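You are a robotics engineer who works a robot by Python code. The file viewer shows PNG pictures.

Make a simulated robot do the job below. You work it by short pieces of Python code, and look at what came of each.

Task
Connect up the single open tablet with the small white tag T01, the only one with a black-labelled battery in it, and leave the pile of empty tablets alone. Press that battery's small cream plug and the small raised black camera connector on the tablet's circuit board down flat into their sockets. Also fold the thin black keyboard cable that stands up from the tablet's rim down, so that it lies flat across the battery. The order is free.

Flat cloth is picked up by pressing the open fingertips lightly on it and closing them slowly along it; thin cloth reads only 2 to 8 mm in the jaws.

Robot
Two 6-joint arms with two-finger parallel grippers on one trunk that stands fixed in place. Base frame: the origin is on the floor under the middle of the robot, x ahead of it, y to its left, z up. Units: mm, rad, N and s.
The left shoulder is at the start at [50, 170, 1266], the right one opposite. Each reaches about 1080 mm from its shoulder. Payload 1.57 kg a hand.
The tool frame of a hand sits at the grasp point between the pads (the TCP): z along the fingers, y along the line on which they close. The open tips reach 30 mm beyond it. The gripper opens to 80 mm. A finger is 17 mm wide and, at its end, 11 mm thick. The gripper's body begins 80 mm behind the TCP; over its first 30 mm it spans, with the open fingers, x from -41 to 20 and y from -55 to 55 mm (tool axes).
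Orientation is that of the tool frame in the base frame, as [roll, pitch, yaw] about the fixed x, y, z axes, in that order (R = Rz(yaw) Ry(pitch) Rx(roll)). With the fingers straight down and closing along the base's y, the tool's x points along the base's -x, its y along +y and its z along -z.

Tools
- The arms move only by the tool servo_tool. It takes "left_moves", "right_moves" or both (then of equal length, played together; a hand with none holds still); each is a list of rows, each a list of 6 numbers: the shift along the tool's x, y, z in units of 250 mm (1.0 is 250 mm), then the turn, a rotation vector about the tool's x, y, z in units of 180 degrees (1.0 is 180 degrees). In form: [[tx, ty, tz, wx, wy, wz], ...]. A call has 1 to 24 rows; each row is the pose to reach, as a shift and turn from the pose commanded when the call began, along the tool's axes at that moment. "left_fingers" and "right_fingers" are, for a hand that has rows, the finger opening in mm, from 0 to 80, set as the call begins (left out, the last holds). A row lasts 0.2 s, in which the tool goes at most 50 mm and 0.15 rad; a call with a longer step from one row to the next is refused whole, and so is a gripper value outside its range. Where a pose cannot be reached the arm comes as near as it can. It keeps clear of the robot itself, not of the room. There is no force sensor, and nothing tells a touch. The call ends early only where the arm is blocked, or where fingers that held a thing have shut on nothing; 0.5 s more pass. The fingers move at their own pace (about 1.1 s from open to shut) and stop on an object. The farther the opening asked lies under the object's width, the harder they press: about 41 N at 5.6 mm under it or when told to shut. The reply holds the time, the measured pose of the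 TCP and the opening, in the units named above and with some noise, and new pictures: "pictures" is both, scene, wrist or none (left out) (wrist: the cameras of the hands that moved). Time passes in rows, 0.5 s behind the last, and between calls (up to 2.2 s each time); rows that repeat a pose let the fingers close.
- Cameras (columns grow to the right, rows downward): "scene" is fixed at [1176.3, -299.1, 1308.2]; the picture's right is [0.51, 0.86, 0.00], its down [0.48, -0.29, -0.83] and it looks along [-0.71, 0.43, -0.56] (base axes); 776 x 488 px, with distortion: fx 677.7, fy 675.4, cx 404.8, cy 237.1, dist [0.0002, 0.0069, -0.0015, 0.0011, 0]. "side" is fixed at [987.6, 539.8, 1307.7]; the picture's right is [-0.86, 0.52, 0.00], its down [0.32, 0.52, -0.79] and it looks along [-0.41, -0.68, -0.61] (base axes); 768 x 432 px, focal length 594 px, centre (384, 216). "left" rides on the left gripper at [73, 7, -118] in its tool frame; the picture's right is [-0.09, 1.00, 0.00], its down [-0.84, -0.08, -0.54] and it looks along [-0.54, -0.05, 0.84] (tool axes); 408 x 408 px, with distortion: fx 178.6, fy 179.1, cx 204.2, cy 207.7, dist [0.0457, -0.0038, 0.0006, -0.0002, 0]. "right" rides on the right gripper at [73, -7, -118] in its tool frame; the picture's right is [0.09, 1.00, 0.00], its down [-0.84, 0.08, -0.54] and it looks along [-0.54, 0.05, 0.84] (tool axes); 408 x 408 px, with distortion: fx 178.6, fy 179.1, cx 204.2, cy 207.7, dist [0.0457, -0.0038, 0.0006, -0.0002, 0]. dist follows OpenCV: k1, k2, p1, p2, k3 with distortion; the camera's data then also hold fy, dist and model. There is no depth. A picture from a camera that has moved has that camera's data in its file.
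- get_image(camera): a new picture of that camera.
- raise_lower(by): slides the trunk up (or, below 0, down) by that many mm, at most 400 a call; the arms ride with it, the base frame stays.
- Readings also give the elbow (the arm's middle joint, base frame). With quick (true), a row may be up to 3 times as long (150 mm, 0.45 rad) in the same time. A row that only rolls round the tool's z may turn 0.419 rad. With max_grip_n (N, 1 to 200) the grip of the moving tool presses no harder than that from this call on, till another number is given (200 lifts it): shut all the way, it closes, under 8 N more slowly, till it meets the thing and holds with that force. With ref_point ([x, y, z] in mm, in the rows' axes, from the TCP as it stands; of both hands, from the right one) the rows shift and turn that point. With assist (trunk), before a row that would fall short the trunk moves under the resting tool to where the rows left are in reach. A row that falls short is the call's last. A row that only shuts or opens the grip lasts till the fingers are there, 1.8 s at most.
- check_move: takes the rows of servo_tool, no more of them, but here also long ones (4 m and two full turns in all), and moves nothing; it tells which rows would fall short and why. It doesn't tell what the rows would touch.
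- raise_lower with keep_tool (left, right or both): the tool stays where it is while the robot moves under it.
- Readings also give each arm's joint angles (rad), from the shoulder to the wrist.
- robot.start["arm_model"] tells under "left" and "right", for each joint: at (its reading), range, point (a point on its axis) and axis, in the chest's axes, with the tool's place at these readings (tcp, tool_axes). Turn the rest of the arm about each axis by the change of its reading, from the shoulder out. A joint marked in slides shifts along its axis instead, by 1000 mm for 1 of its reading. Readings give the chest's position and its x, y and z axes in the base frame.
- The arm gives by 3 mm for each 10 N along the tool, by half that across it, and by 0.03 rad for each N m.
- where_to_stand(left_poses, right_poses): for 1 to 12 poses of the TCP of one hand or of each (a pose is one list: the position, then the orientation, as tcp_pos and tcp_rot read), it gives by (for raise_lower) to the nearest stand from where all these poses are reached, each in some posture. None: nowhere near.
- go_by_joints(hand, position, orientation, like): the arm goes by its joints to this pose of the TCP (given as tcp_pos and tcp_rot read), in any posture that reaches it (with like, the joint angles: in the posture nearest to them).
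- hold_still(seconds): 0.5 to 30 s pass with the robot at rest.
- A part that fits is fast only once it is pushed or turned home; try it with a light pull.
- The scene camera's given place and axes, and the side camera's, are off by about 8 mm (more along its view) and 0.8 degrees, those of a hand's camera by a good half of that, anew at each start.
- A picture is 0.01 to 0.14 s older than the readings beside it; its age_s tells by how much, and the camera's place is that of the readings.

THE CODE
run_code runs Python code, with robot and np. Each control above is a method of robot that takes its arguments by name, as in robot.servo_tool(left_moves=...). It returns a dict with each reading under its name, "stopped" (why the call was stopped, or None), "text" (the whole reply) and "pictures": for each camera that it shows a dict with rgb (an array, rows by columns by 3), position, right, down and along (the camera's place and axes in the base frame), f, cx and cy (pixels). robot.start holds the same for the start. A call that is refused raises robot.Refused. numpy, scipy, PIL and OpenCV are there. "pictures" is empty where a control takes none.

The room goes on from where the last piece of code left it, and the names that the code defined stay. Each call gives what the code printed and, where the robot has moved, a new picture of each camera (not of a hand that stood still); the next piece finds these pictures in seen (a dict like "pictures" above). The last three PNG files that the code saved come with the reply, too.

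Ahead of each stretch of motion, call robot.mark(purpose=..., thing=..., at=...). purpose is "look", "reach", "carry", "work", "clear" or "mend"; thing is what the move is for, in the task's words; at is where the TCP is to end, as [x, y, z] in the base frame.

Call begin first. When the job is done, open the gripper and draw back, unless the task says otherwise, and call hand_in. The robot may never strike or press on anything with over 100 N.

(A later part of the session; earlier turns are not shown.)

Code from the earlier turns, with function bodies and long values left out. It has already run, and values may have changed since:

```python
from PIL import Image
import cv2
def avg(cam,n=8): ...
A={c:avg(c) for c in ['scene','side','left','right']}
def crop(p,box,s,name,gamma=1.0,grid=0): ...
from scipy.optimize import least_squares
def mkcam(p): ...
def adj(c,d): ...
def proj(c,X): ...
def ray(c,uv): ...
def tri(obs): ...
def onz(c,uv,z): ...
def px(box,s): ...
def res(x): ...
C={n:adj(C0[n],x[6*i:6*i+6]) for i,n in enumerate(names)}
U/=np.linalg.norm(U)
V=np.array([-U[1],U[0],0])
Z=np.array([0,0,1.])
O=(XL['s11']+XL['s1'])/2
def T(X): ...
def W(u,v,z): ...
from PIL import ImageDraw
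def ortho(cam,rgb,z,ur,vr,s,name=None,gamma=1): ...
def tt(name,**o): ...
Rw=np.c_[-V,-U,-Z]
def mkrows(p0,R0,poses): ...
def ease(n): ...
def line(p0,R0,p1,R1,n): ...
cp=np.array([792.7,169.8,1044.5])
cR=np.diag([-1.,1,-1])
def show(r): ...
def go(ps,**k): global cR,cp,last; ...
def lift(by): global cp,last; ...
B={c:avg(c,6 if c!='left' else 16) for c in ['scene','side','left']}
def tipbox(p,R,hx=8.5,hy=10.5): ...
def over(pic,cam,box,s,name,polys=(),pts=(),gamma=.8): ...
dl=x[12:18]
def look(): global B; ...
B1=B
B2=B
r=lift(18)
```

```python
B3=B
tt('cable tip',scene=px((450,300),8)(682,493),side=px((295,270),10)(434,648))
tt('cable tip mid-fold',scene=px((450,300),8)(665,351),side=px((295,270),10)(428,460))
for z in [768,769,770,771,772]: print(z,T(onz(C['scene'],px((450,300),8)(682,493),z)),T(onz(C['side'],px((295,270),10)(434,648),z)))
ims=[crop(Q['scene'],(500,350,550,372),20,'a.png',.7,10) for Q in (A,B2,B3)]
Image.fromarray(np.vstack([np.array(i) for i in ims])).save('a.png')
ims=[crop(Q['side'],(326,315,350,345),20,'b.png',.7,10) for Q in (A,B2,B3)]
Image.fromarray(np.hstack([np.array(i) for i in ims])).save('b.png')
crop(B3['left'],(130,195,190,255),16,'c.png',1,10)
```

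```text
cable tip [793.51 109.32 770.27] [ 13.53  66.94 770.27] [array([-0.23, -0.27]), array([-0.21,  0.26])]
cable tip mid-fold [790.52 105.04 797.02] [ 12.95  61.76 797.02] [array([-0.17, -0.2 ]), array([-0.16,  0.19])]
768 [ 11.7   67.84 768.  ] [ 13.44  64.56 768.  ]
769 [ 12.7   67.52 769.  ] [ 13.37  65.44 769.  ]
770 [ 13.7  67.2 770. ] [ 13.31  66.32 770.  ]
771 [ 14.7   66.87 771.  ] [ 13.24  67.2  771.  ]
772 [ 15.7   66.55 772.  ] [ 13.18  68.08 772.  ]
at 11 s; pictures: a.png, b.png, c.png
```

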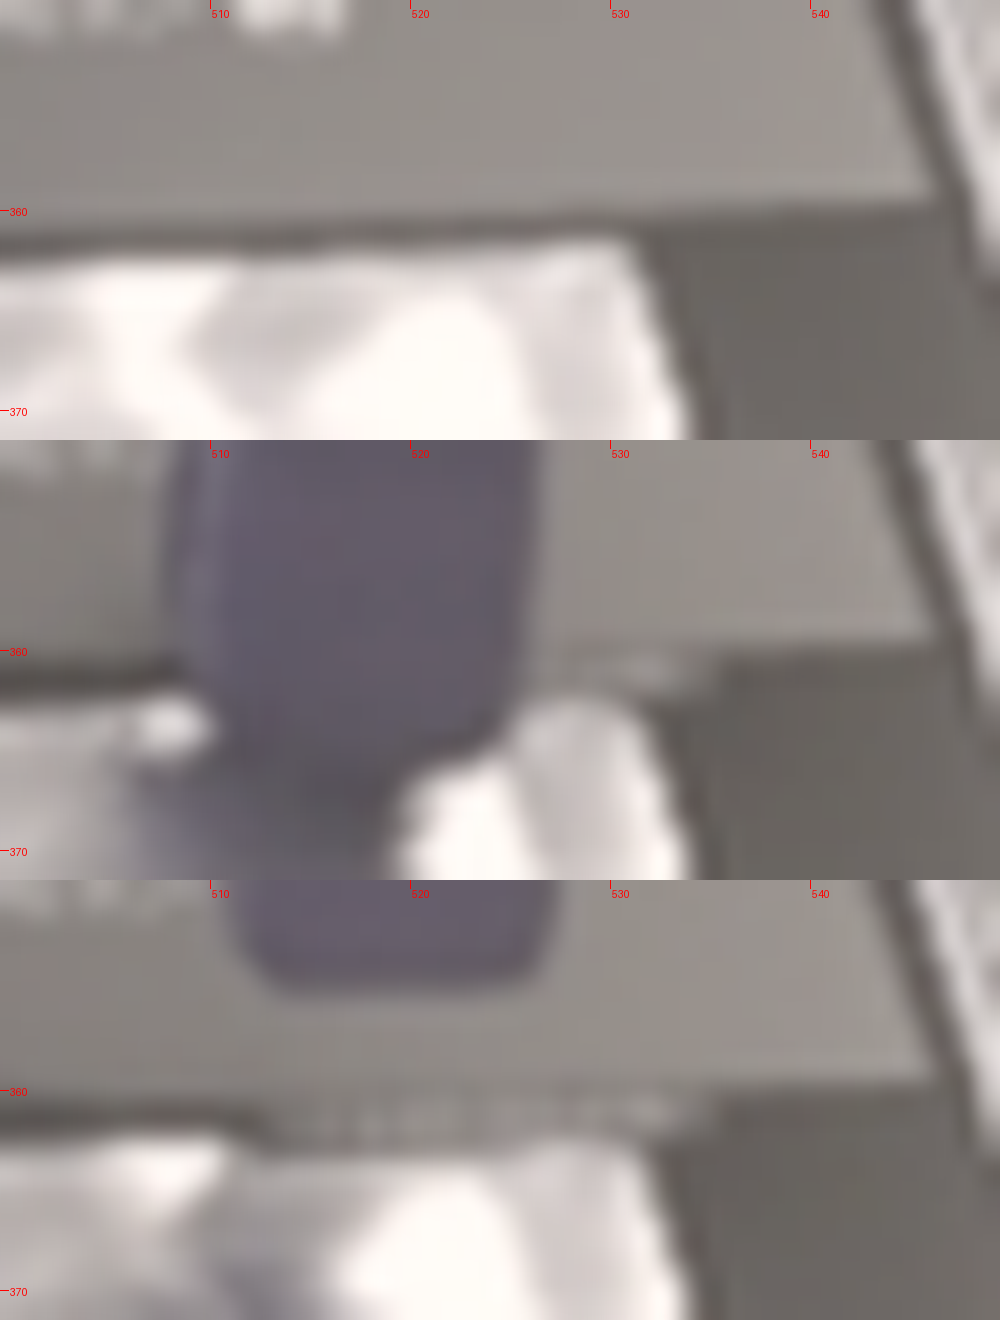

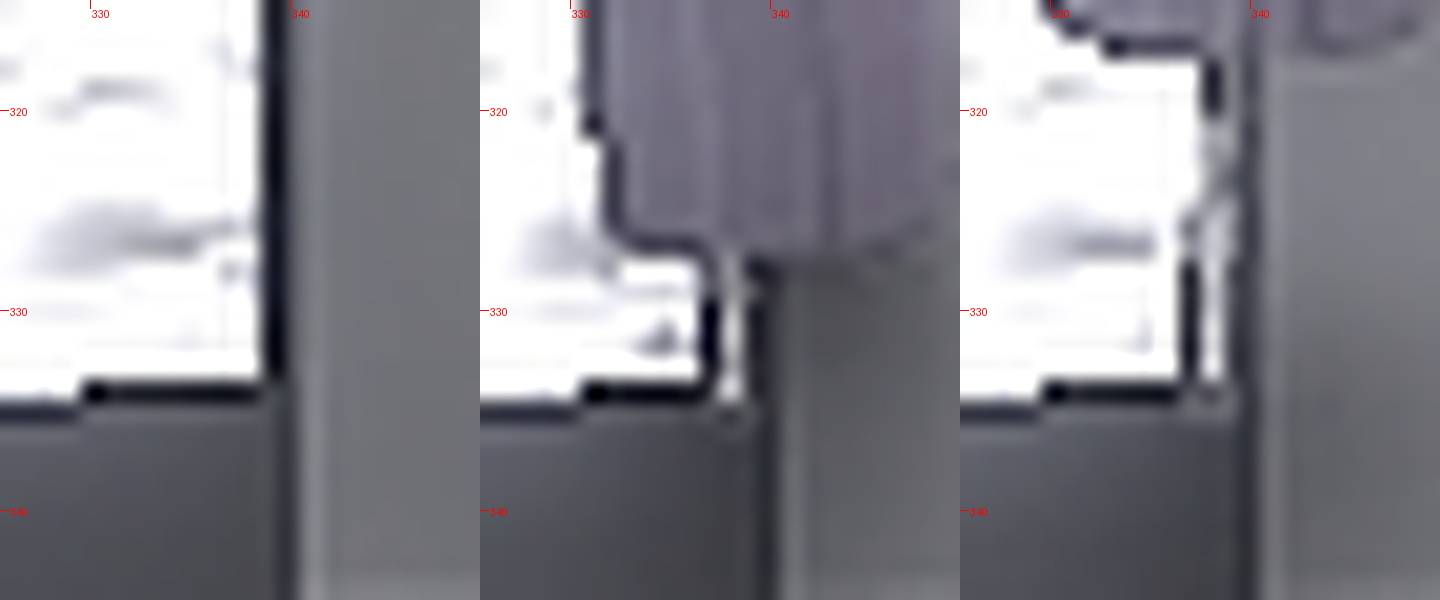

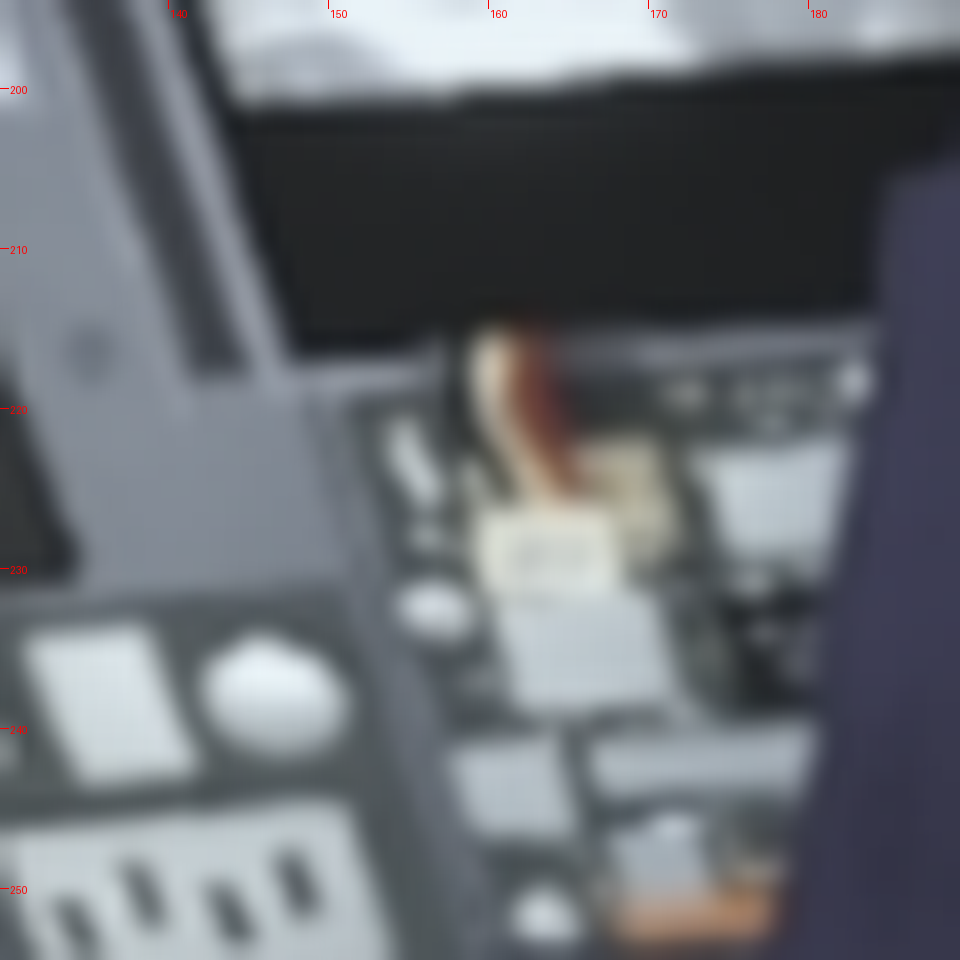

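```python
cp=W(10.8,46.8,817.5)
robot.mark(purpose='reach',thing="battery's small cream plug",at=list(W(62.8,98,817.5)))
go(line(cp,cR,W(62.8,98,817.5),Rw,6),left_fingers=0)
look()
over(B['scene'],C['scene'],(540,345,620,415),12,'a.png',[tipbox(cp,cR),tipbox(cp-19*Z,cR)],gamma=1.5)
over(B['side'],C['side'],(270,325,360,400),12,'b.png',[tipbox(cp,cR),tipbox(cp-19*Z,cR)])
crop(B['left'],(170,130,280,240),9,'c.png',.8,10)
```

```text
t 12.7 stop None tcp [851.3 114.3 817.7] tipT [ 61.89  98.84 787.7 ] err [-0.32  1.16  0.2 ] rot err [-2.6  1.  -1.6] w 0.0 chest [0.9, 0.5, 1037.4]
at 13 s; pictures: scene, left, side, a.png, b.png, c.png
```

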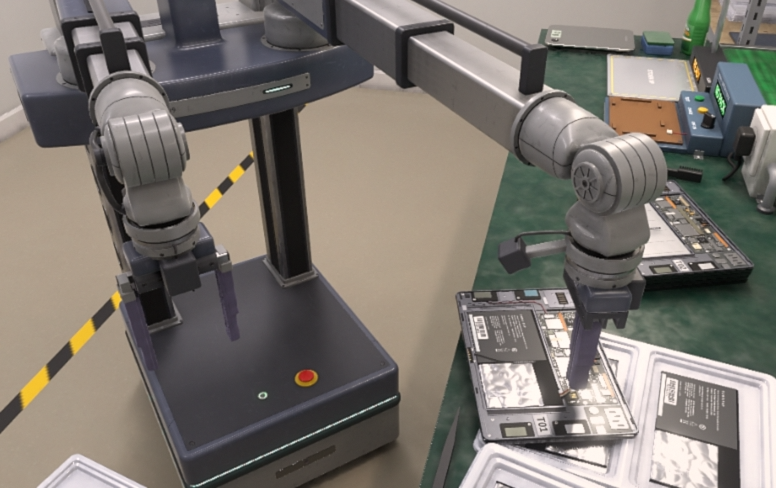

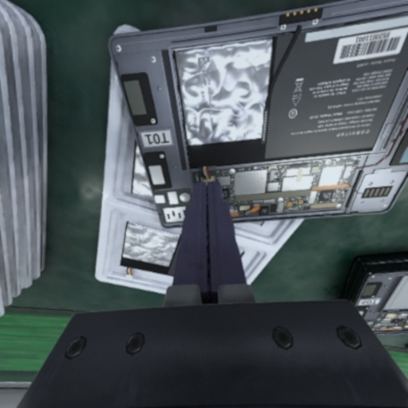

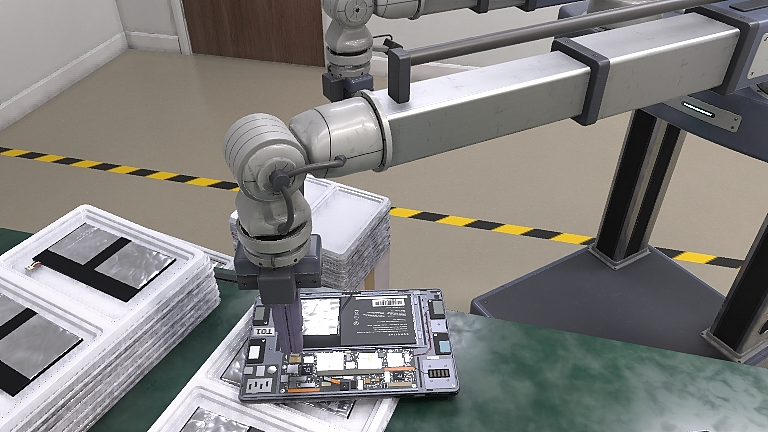

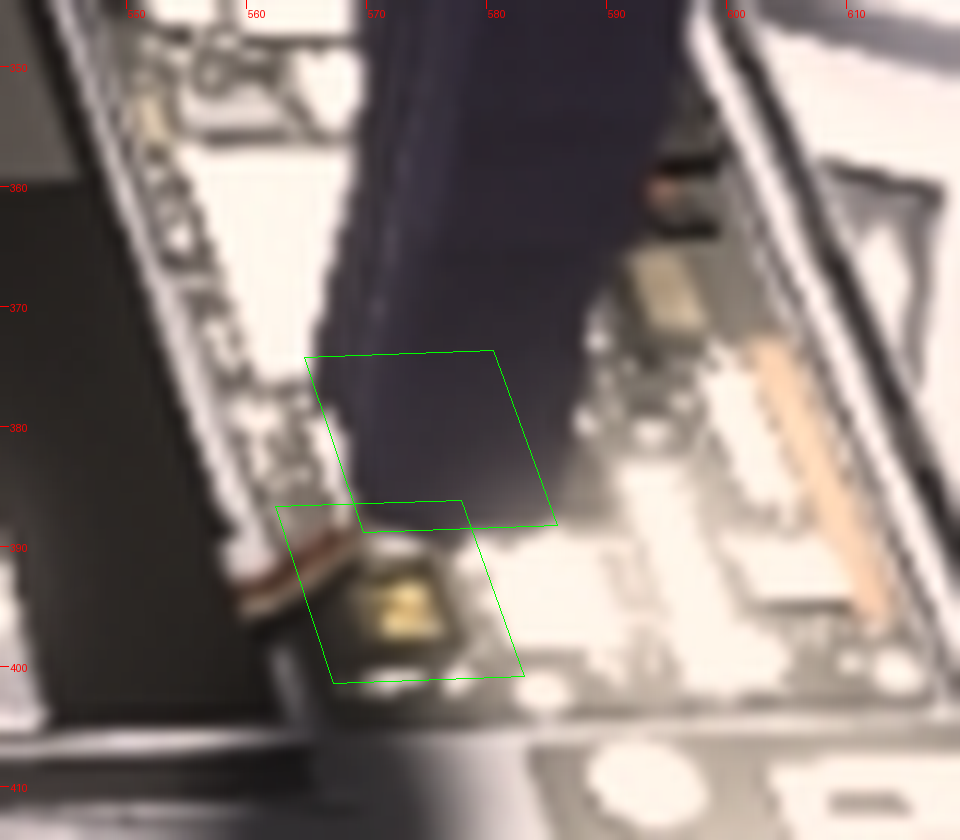

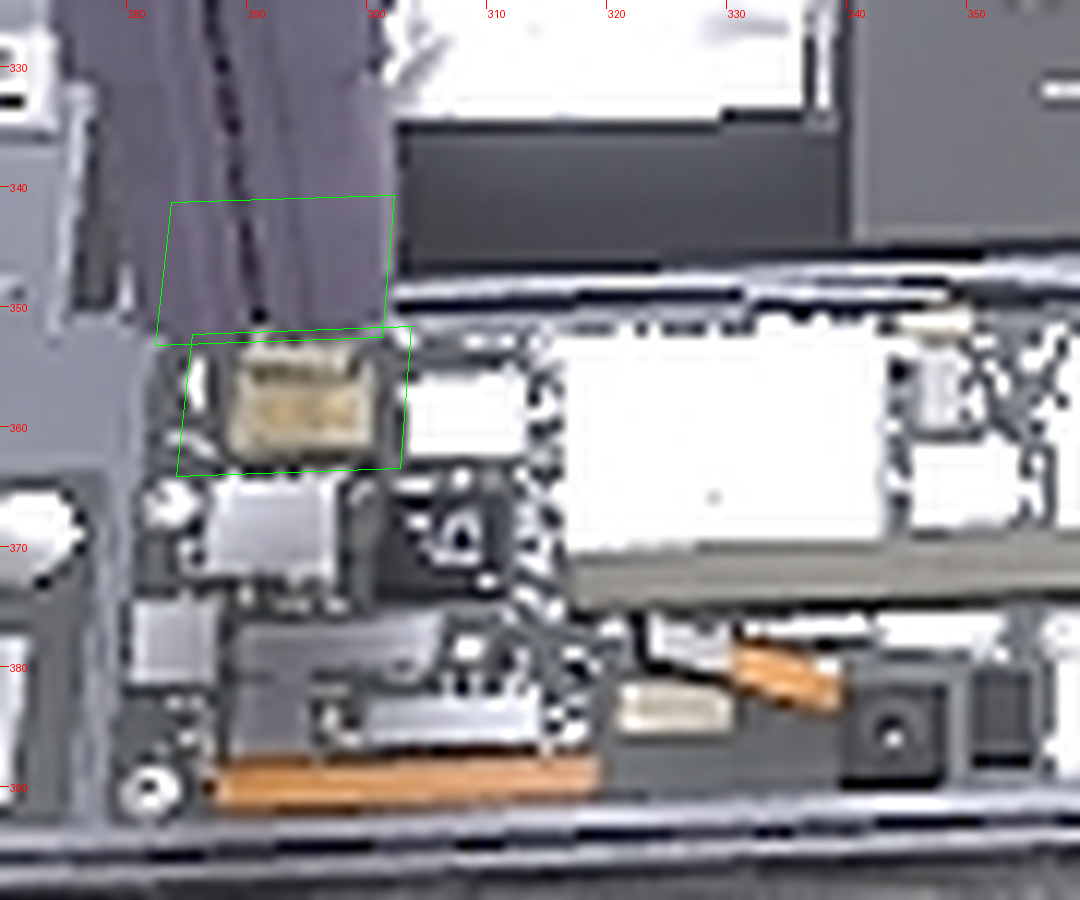

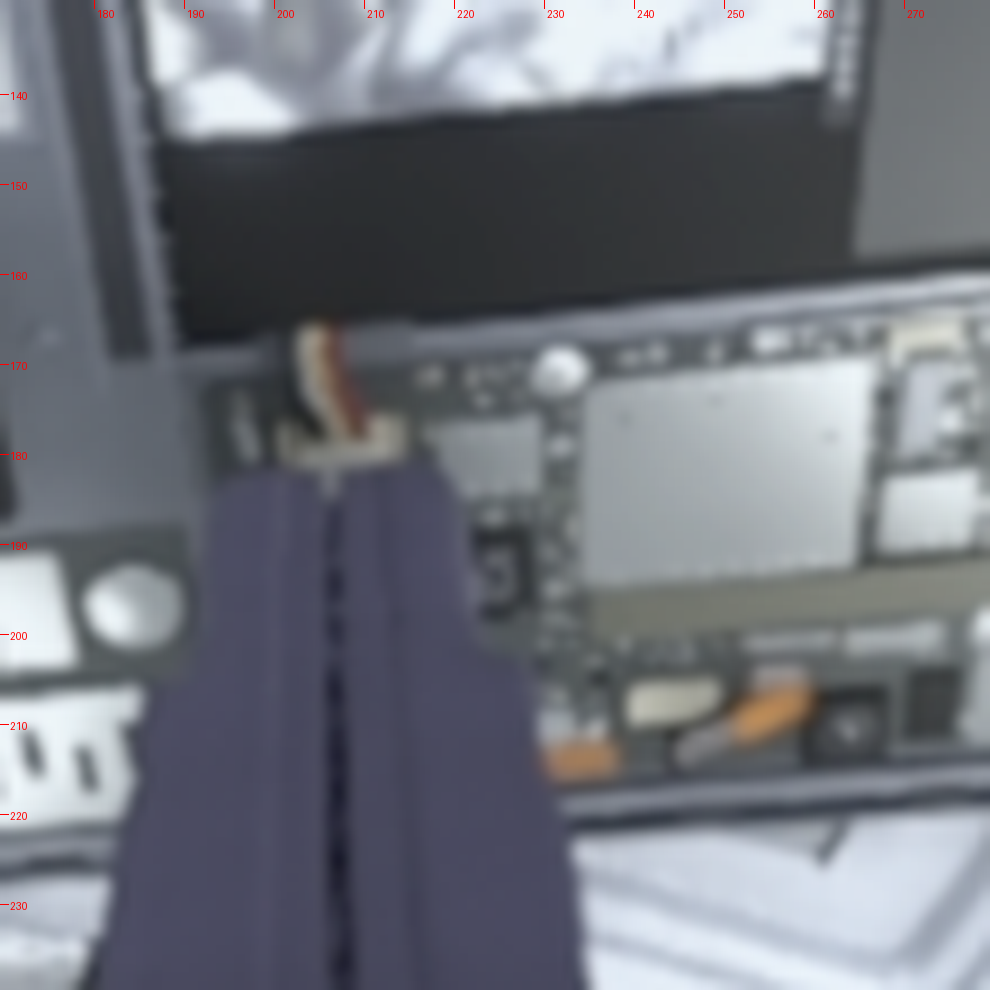

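```python
B4=B
robot.mark(purpose='work',thing="battery's small cream plug",at=list(W(62.8,98,796.5)))
r=lift(-21);print(r['trunk travel left (down, up)'],r['right_tcp_pos'])
look()
over(B['scene'],C['scene'],(545,375,595,415),18,'a.png',[tipbox(cp,cR)],gamma=1)
over(B['side'],C['side'],(272,340,322,380),18,'b.png',[tipbox(cp,cR)])
crop(B['left'],(180,150,240,210),15,'c.png',.8,10)
```

```text
t 13.5 stop None tcp [852.1 114.5 798.6] tipT [ 62.71  99.55 768.6 ] err [0.48 1.36 2.1 ] rot err [ 4.6 -4.  -3.6] w 0.0 chest [-1.8, -0.4, 1017.8]
[-522.0, 448.0] [595.0, -216.3, 797.8]
at 14 s; pictures: scene, right, left, side, a.png, b.png, c.png
```

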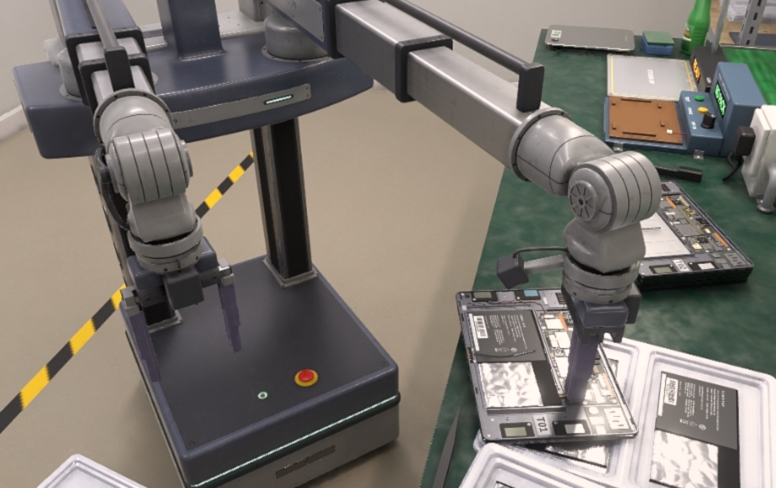

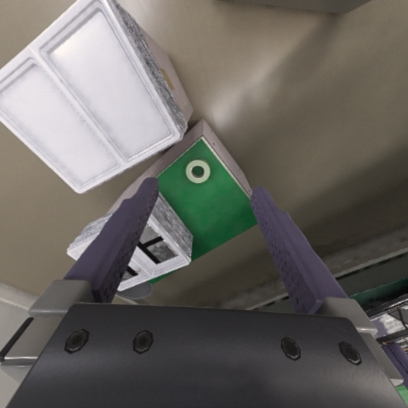

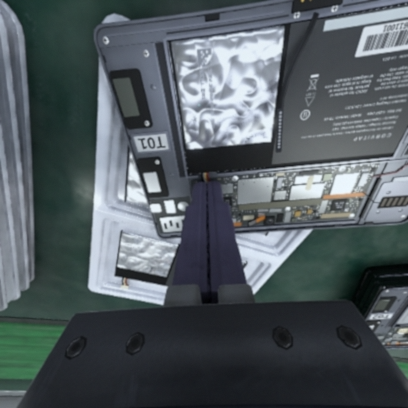

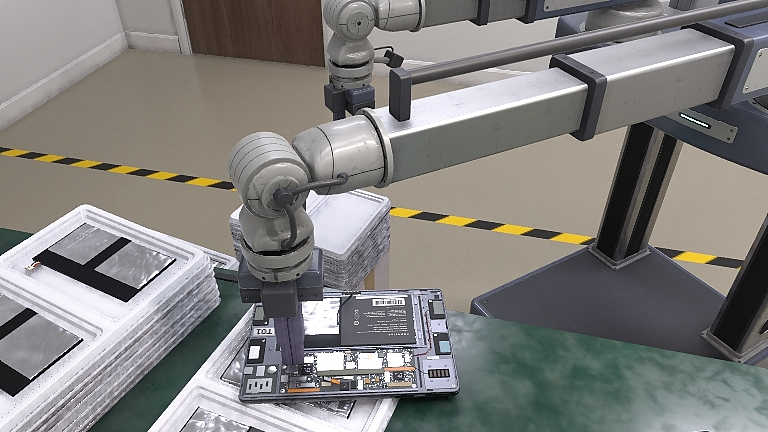

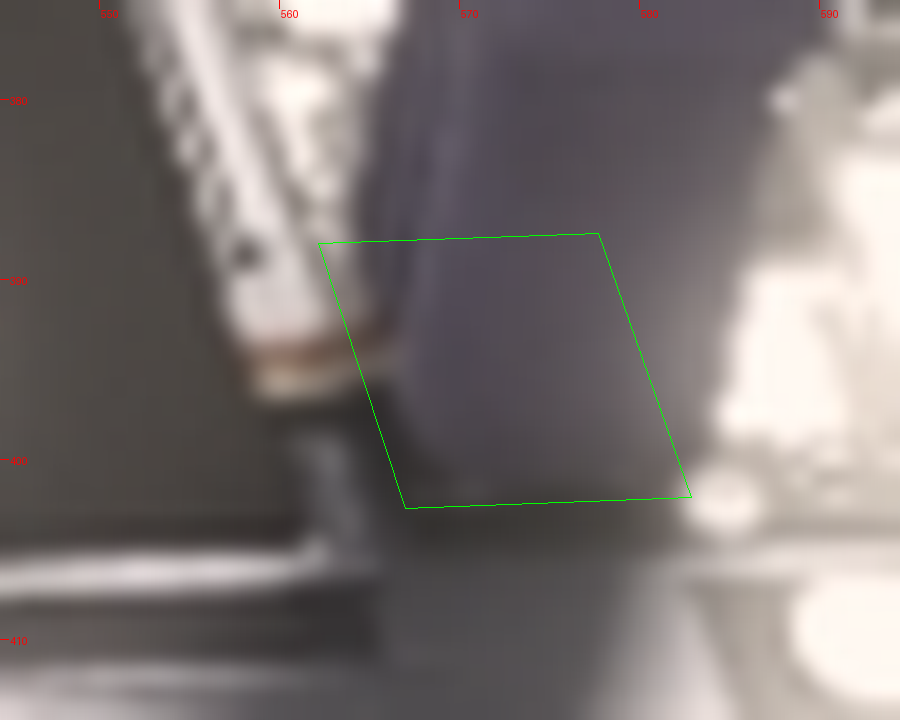

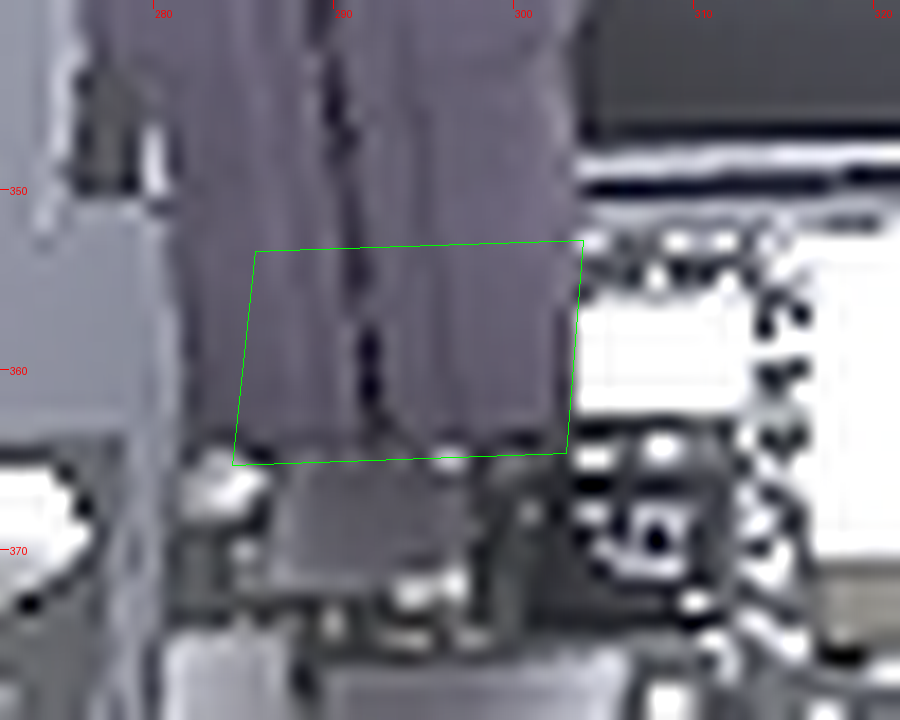

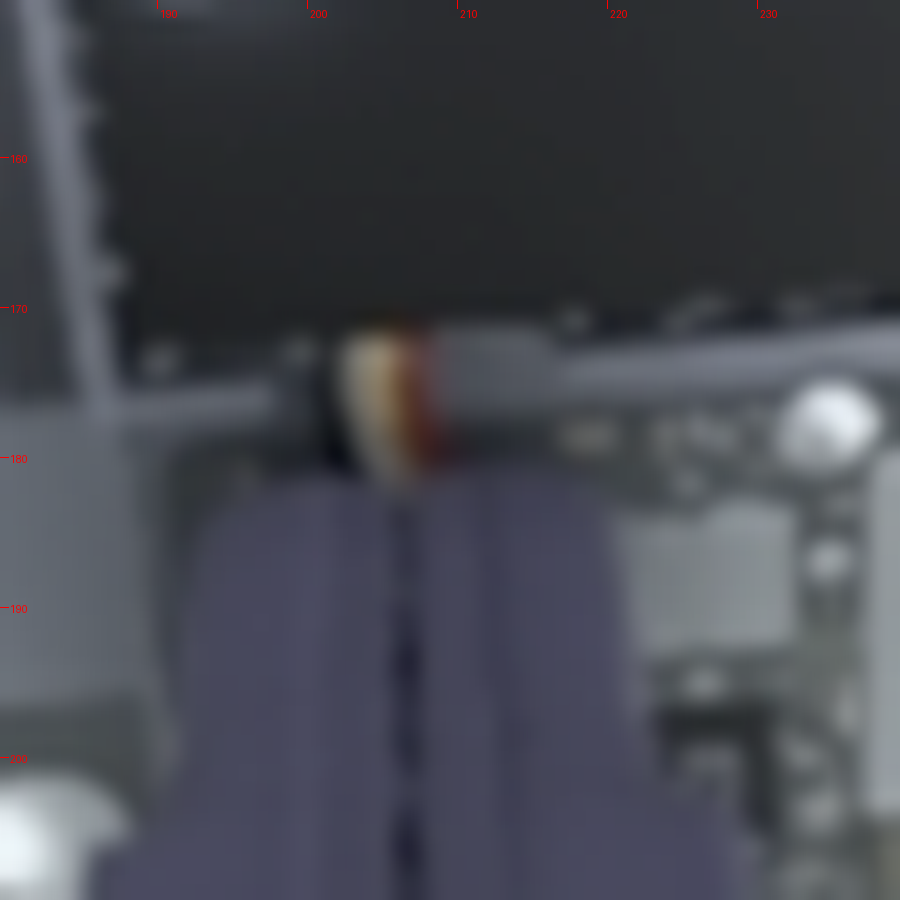

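```python
B5=B
from scipy.ndimage import map_coordinates,gaussian_filter
def hp(rgb):
    g=rgb.astype(float).mean(2);g=np.log(g+15);return gaussian_filter(g,.7)-gaussian_filter(g,4)
def align(ref,cref,pic,cinit):
    # dense alignment on tablet plane, without foil and fingers
    uu,vv=np.meshgrid(np.arange(-115,116,1.),np.arange(-4,146,1.));uu=uu.ravel();vv=vv.ravel()
    m=~((uu>8)&(uu<82)&(vv<68));X=O+uu[m,None]*U+vv[m,None]*V+767.7*Z
    def ok(q): return (q[:,0]>6)&(q[:,0]<401)&(q[:,1]>6)&(q[:,1]<275)&~((abs(q[:,0]-207)<45)&(q[:,1]>160))
    q0=proj(cref,X);k=ok(q0)&ok(proj(cinit,X));X=X[k];f0=map_coordinates(hp(ref['rgb']),q0[k].T[::-1],order=1);g=hp(pic['rgb'])
    f=lambda d: map_coordinates(g,proj(adj(cinit,d*np.array([1,1,1,.005,.005,.005])),X).T[::-1],order=1)-f0
    s=least_squares(f,np.zeros(6)+1e-3,loss='soft_l1',f_scale=.05,diff_step=None)
    return adj(cinit,s.x*np.array([1,1,1,.005,.005,.005]))
c3=adj(mkcam(B3['left']),dl)
for n,Q in [('B1 795',B1),('B2 cable',B2),('B3',B3),('B4',B4),('B5',B5)]:
    c_=align(B3['left'],c3,Q['left'],adj(mkcam(Q['left']),dl))
    tipc=c3['R']@(W(10.8,46.8,787.5)-c3['pos'])
    print(n,T(c_['pos']),T(c_['pos']+c_['R'].T@tipc))
```

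```text
B1 795 [  6.07 -24.75 936.98] [ 11.25  46.08 794.84]
B2 cable [  5.86 -24.12 911.47] [ 10.93  46.58 769.27]
B3 [  5.58 -23.97 929.67] [ 10.8  46.8 787.5]
B4 [ 59.29  27.72 928.72] [ 64.3   99.08 786.84]
B5 [ 58.62  27.07 909.63] [ 64.42  99.78 768.47]
at 14 s; pictures: none, as the robot has not moved
```

```python
def tipnow(Q):
    c_=align(B3['left'],c3,Q['left'],adj(mkcam(Q['left']),dl));print('cam',T(c_['pos']),'tip',T(c_['pos']+c_['R'].T@tipc));return c_
robot.mark(purpose='work',thing="battery's small cream plug",at=list(W(62.8,98,794.5)))
r=lift(-2);print(r['trunk travel left (down, up)'],r['right_tcp_pos'])
look();tipnow(B)
over(B['scene'],C['scene'],(545,375,595,415),18,'a.png',[tipbox(cp,cR)],gamma=1)
over(B['side'],C['side'],(272,340,322,380),18,'b.png',[tipbox(cp,cR)])
crop(B['left'],(180,150,240,210),15,'c.png',.8,10)
```

```text
t 14.6 stop the arm was blocked; the commanded pose is now the measured one tcp [851.9 114.6 798.4] tipT [ 62.37  99.36 768.4 ] err [0.28 1.46 3.9 ] rot err [ 0.6  2.  -3.6] w 0.0 chest [-3.0, -0.9, 1015.5]
[-521.0, 449.0] [593.9, -215.3, 798.1]
cam [ 58.89  27.27 909.49] tip [ 64.44  99.84 768.24]
at 15 s; pictures: scene, side, a.png, b.png, c.png
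```

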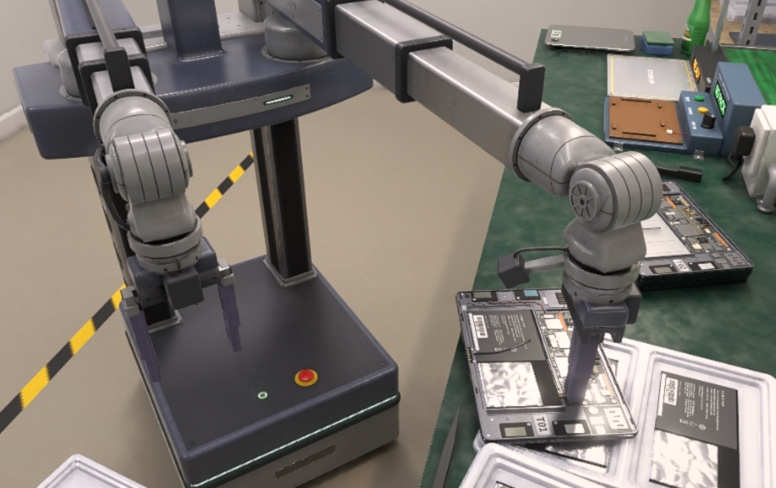

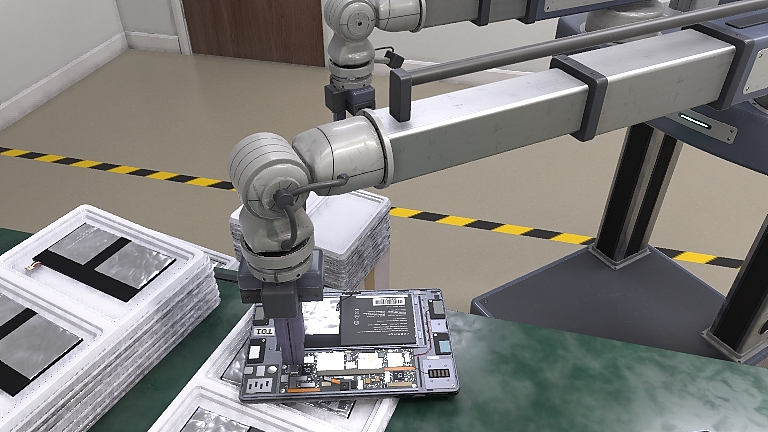

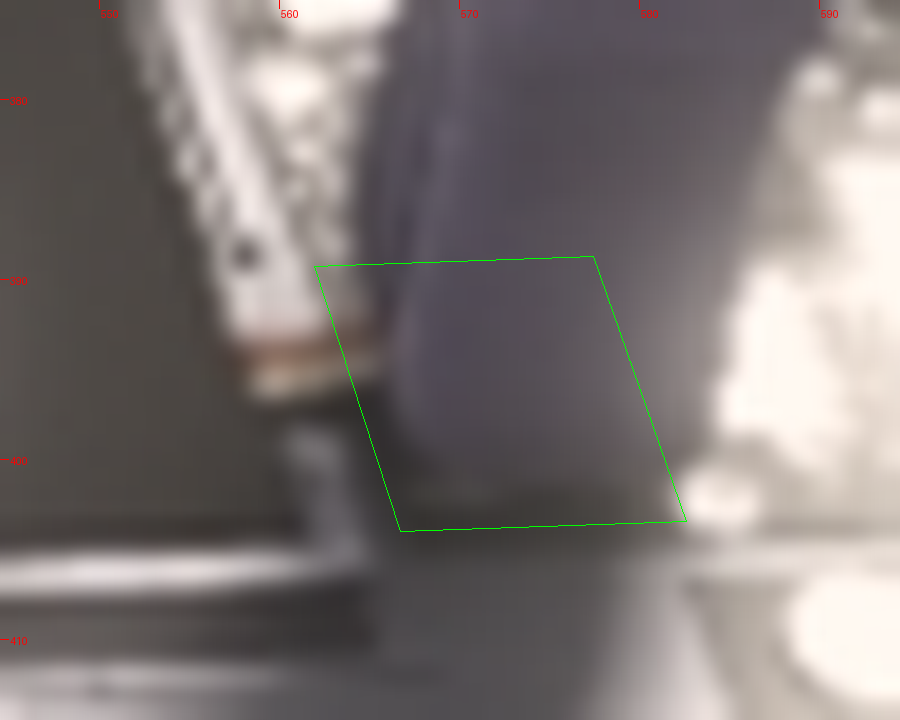

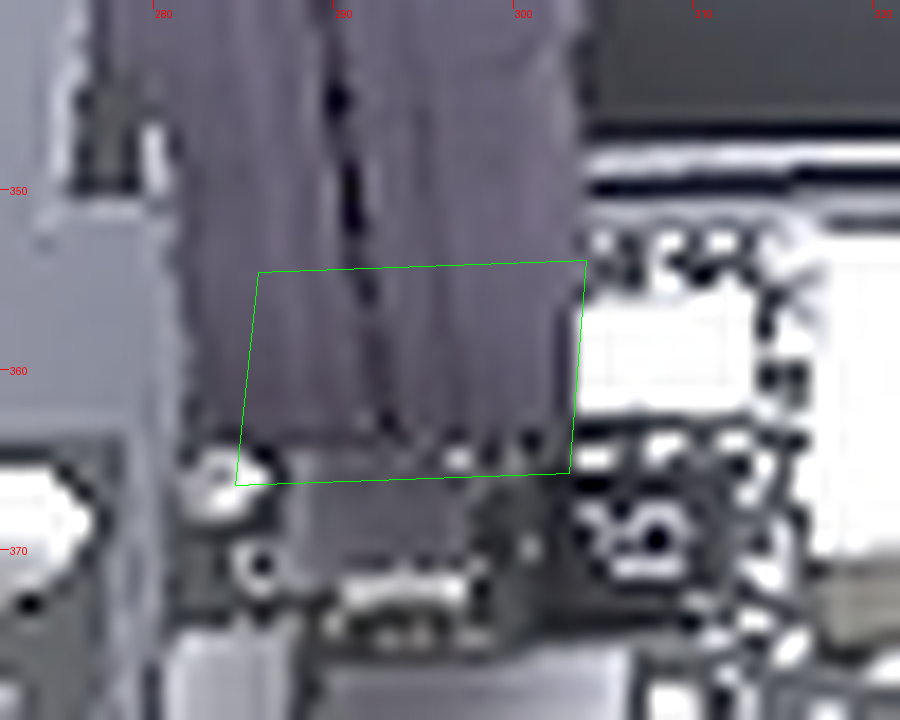

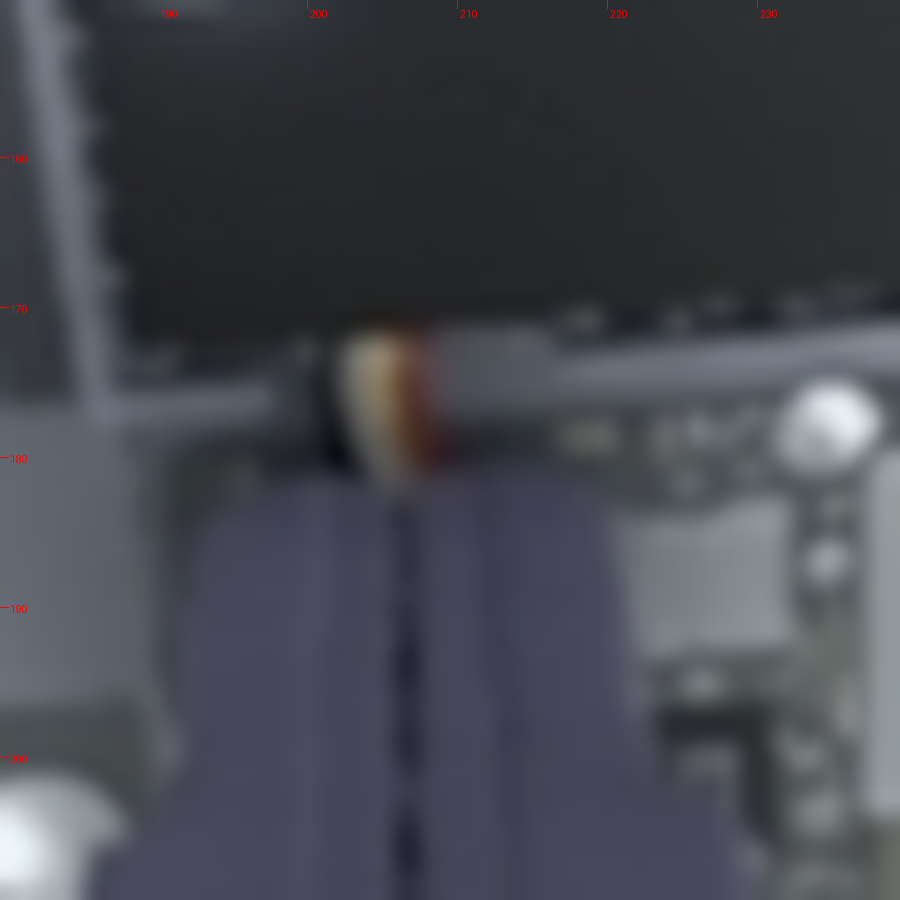

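```python
B6=B
def cable(th):
    th=np.radians(th);return np.array([W(u,-1.2+r*np.cos(th),768.7+r*np.sin(th)) for u,r in [(-2.6,0),(5,14),(10,26),(12.3,37),(13,50),(13,68.5)]])
ims=[]
for Q in (B3,B4,B5,B6):
    box=(462,330,552,370);im=crop(Q['scene'],box,9,'a.png',.7,10);d=ImageDraw.Draw(im)
    for th in range(0,45,5):
        q=(proj(C['scene'],cable(th)[-1])-box[:2]+.5)*9;d.text((q[0]+3,q[1]-5),'- %d'%th,fill=(0,255,0))
    ims.append(np.array(im))
Image.fromarray(np.vstack(ims)).save('a.png')
```

```text
at 15 s; pictures: a.png
```

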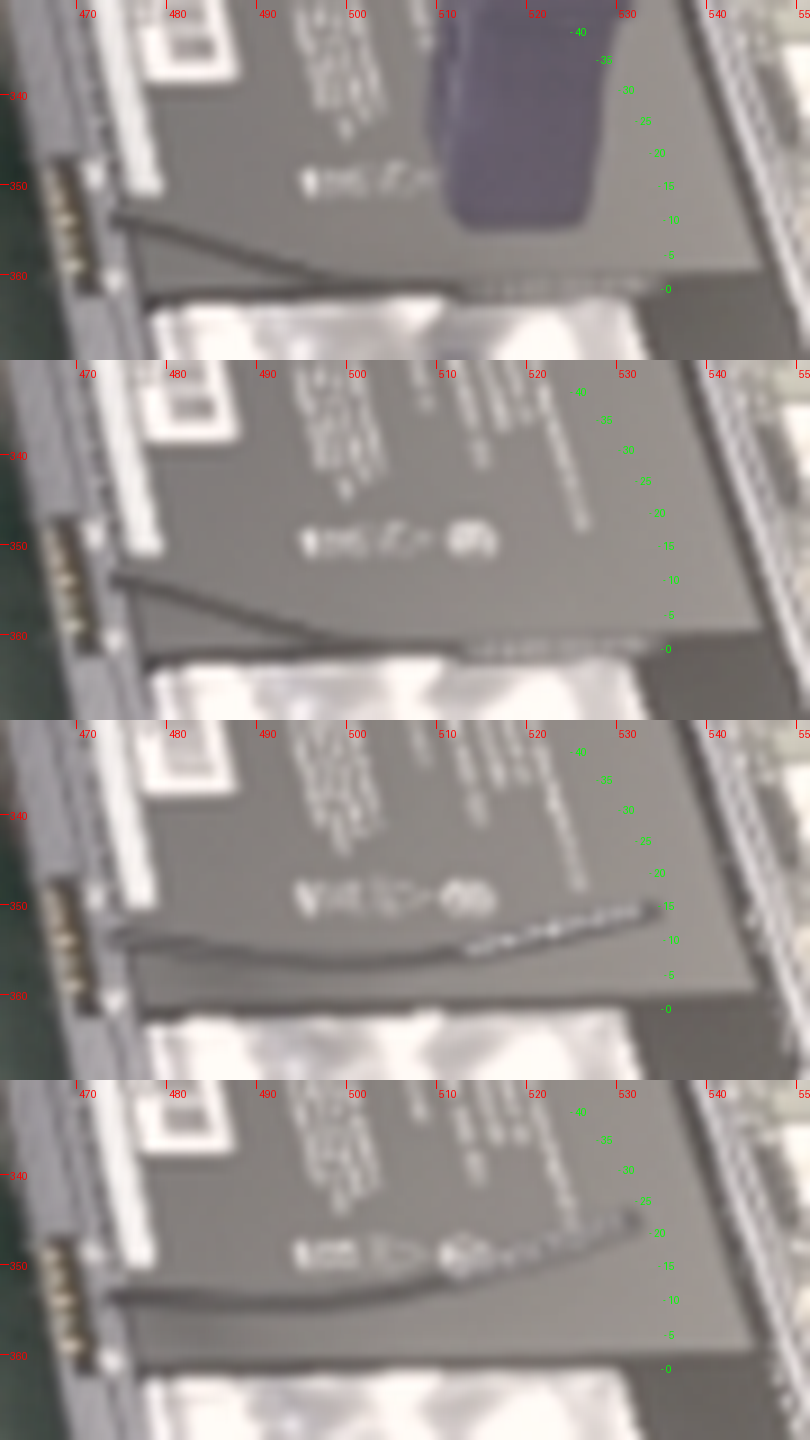

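```python
cp=W(64,99.3,795.5)
robot.mark(purpose='clear',thing="battery's small cream plug",at=list(W(64,99.3,816.5)))
r=lift(21);print(r['trunk travel left (down, up)'],r['right_tcp_pos'])
look();tipnow(B);B7=B
def cabpic(Qs,name):
    ims=[]
    for Q in Qs:
        box=(462,320,552,370);im=crop(Q['scene'],box,9,name,.7,10);d=ImageDraw.Draw(im)
        for th in range(0,65,5):
            q=(proj(C['scene'],cable(th)[-1])-box[:2]+.5)*9;d.text((q[0]+3,q[1]-5),'- %d'%th,fill=(0,255,0))
        ims.append(np.array(im))
    Image.fromarray(np.vstack(ims)).save(name)
cabpic([B],'a.png')
i1=crop(B['scene'],(545,375,595,415),14,'b.png',1.3,10);i2=crop(B['side'],(272,340,322,380),14,'b.png',1,10)
Image.fromarray(np.hstack([np.array(i1),np.array(i2)])).save('b.png')
crop(B['left'],(180,150,240,210),15,'c.png',.8,10)
```

```text
t 15.9 stop None tcp [854.8 114.6 816. ] tipT [ 64.95 100.8  786.  ] err [ 1.51  0.89 -0.5 ] rot err [ 1.6 -0.  -3.6] w 0.0 chest [-0.6, -0.1, 1036.0]
[-542.0, 428.0] [596.8, -216.9, 815.7]
cam [ 60.84  29.41 927.1 ] tip [ 66.64 101.05 785.39]
at 16 s; pictures: scene, right, left, side, a.png, b.png, c.png
```

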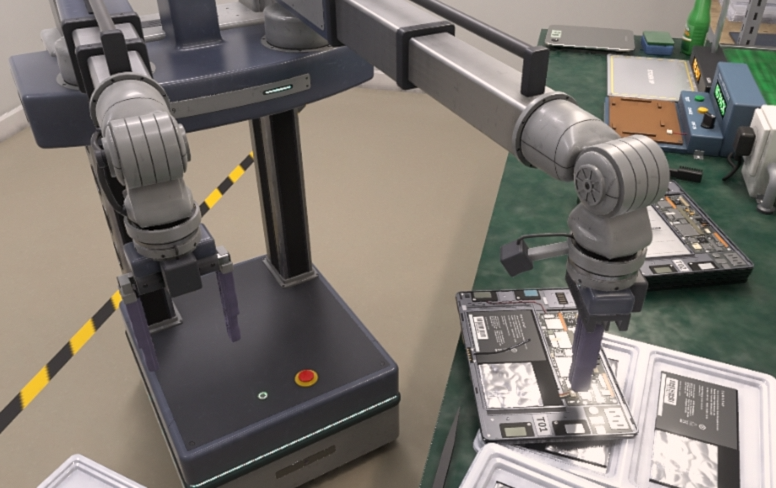

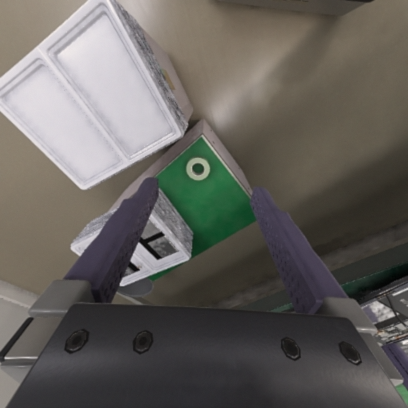

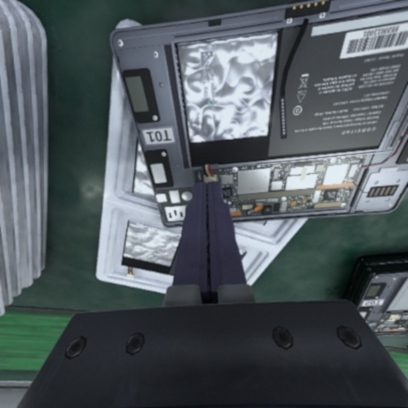

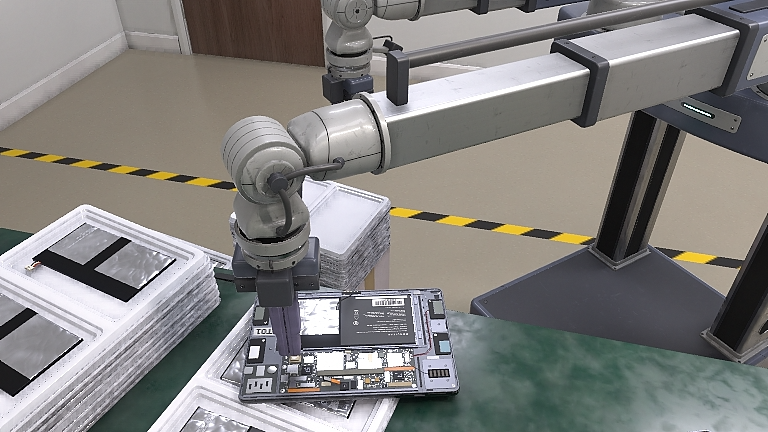

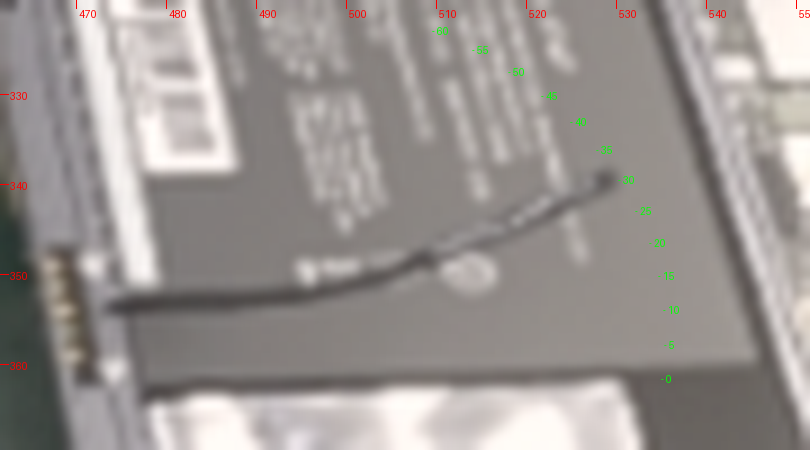

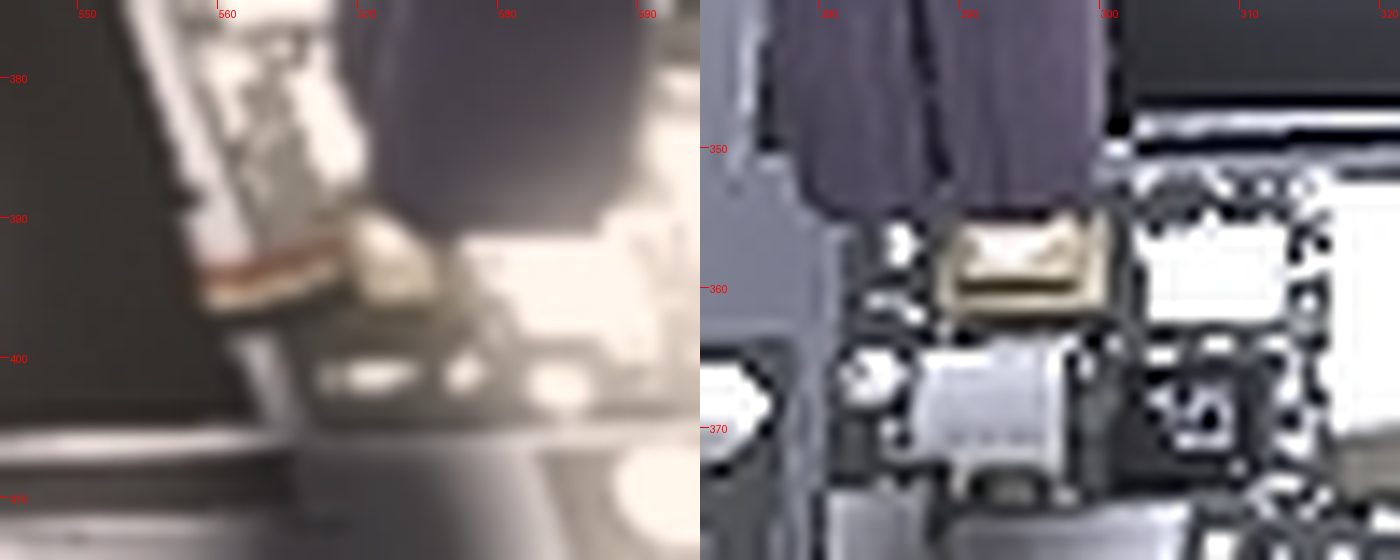

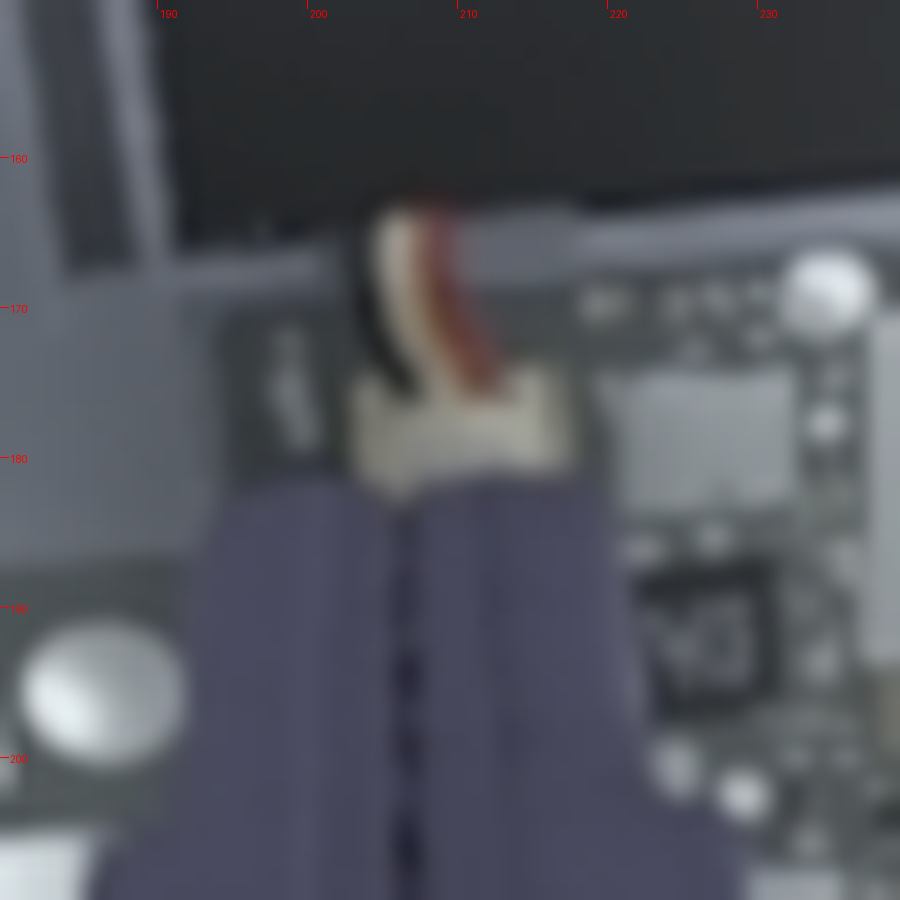

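```python
a=px((545,375),14);b=px((272,340),14)
tt('plug now',scene=a(392,250),side=b(1017-700,250))
tt('wire root',scene=a(200,290),side=px((275,335),12)(232,172))
Qs=(A,B5,B6,B7)
Image.fromarray(np.vstack([np.hstack([np.array(crop(Q['scene'],(553,383,583,403),22,'a.png',1.2,5)) for Q in Qs[i:i+2]]) for i in (0,2)])).save('a.png')
Image.fromarray(np.hstack([np.array(crop(Q['side'],(283,344,307,368),22,'b.png',1.3,5)) for Q in (A,B4,B7)])).save('b.png')
print([ (Q['scene']['sd'],Q['side']['sd']) for Q in (B2,B3,B4,B5,B6,B7)])
for Q in (B2,B3,B4,B5,B6,B7):
    out=[]
    for cam,boxes in (('scene',[(465,286,580,312),(485,410,560,440),(660,370,740,440)]),('side',[(415,292,455,392),(246,296,275,392),(180,405,260,430)])):
        for bx in boxes:
            f=lambda p:p[cam]['rgb'][bx[1]:bx[3],bx[0]:bx[2]].astype(np.float32).mean(2)
            try:
                _,M=cv2.findTransformECC(f(A),f(Q),np.eye(2,3,dtype=np.float32),cv2.MOTION_TRANSLATION);out.append(M[:,2])
            except Exception as e: out.append(np.zeros(2)*np.nan)
    print(np.array(out).ravel())
Image.fromarray(np.vstack([np.array(crop(Q['side'],(235,285,465,405),5,'c.png',1,20)) for Q in (B5,B7)])).save('c.png')
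```

```text
plug now [851.24 113.28 769.78] [ 62.4   97.94 769.78] [array([0.23, 0.25]), array([ 0.21, -0.23])]
wire root [845.56  99.65 767.44] [ 63.9   83.26 767.44] [array([0.41, 0.44]), array([ 0.37, -0.4 ])]
[(np.float32(0.6026301), np.float32(0.60853785)), (np.float32(0.6030443), np.float32(0.6088888)), (np.float32(0.60324633), np.float32(0.60863954)), (np.float32(0.6748985), np.float32(0.60903037)), (np.float32(0.6836866), np.float32(0.67296034)), (np.float32(0.60253596), np.float32(0.6089913))]
[ 0.6   0.25  0.2   0.17  0.02  0.02  0.03 -0.    0.03  0.07 -0.03  0.02]
[ 0.04  0.15  0.21  0.22  0.01  0.01  0.01 -0.09 -0.    0.04 -0.06  0.01]
[-1.58  0.05 -0.77 -0.24  0.02  0.02  0.01 -0.09 -0.1   0.05 -0.02 -0.  ]
[ 0.12 -0.27 -1.02 -0.16 -0.08  0.06  0.04 -0.03  0.08  0.08 -0.02 -0.01]
[-0.02 -0.17 -1.25 -0.25 -0.31  0.01  0.14 -0.11  0.19 -0.    0.17 -0.11]
[-1.73  0.08 -0.75 -0.19 -0.23 -0.03 -0.01 -0.17 -0.1  -0.06  0.15 -0.14]
at 16 s; pictures: a.png, b.png, c.png
```

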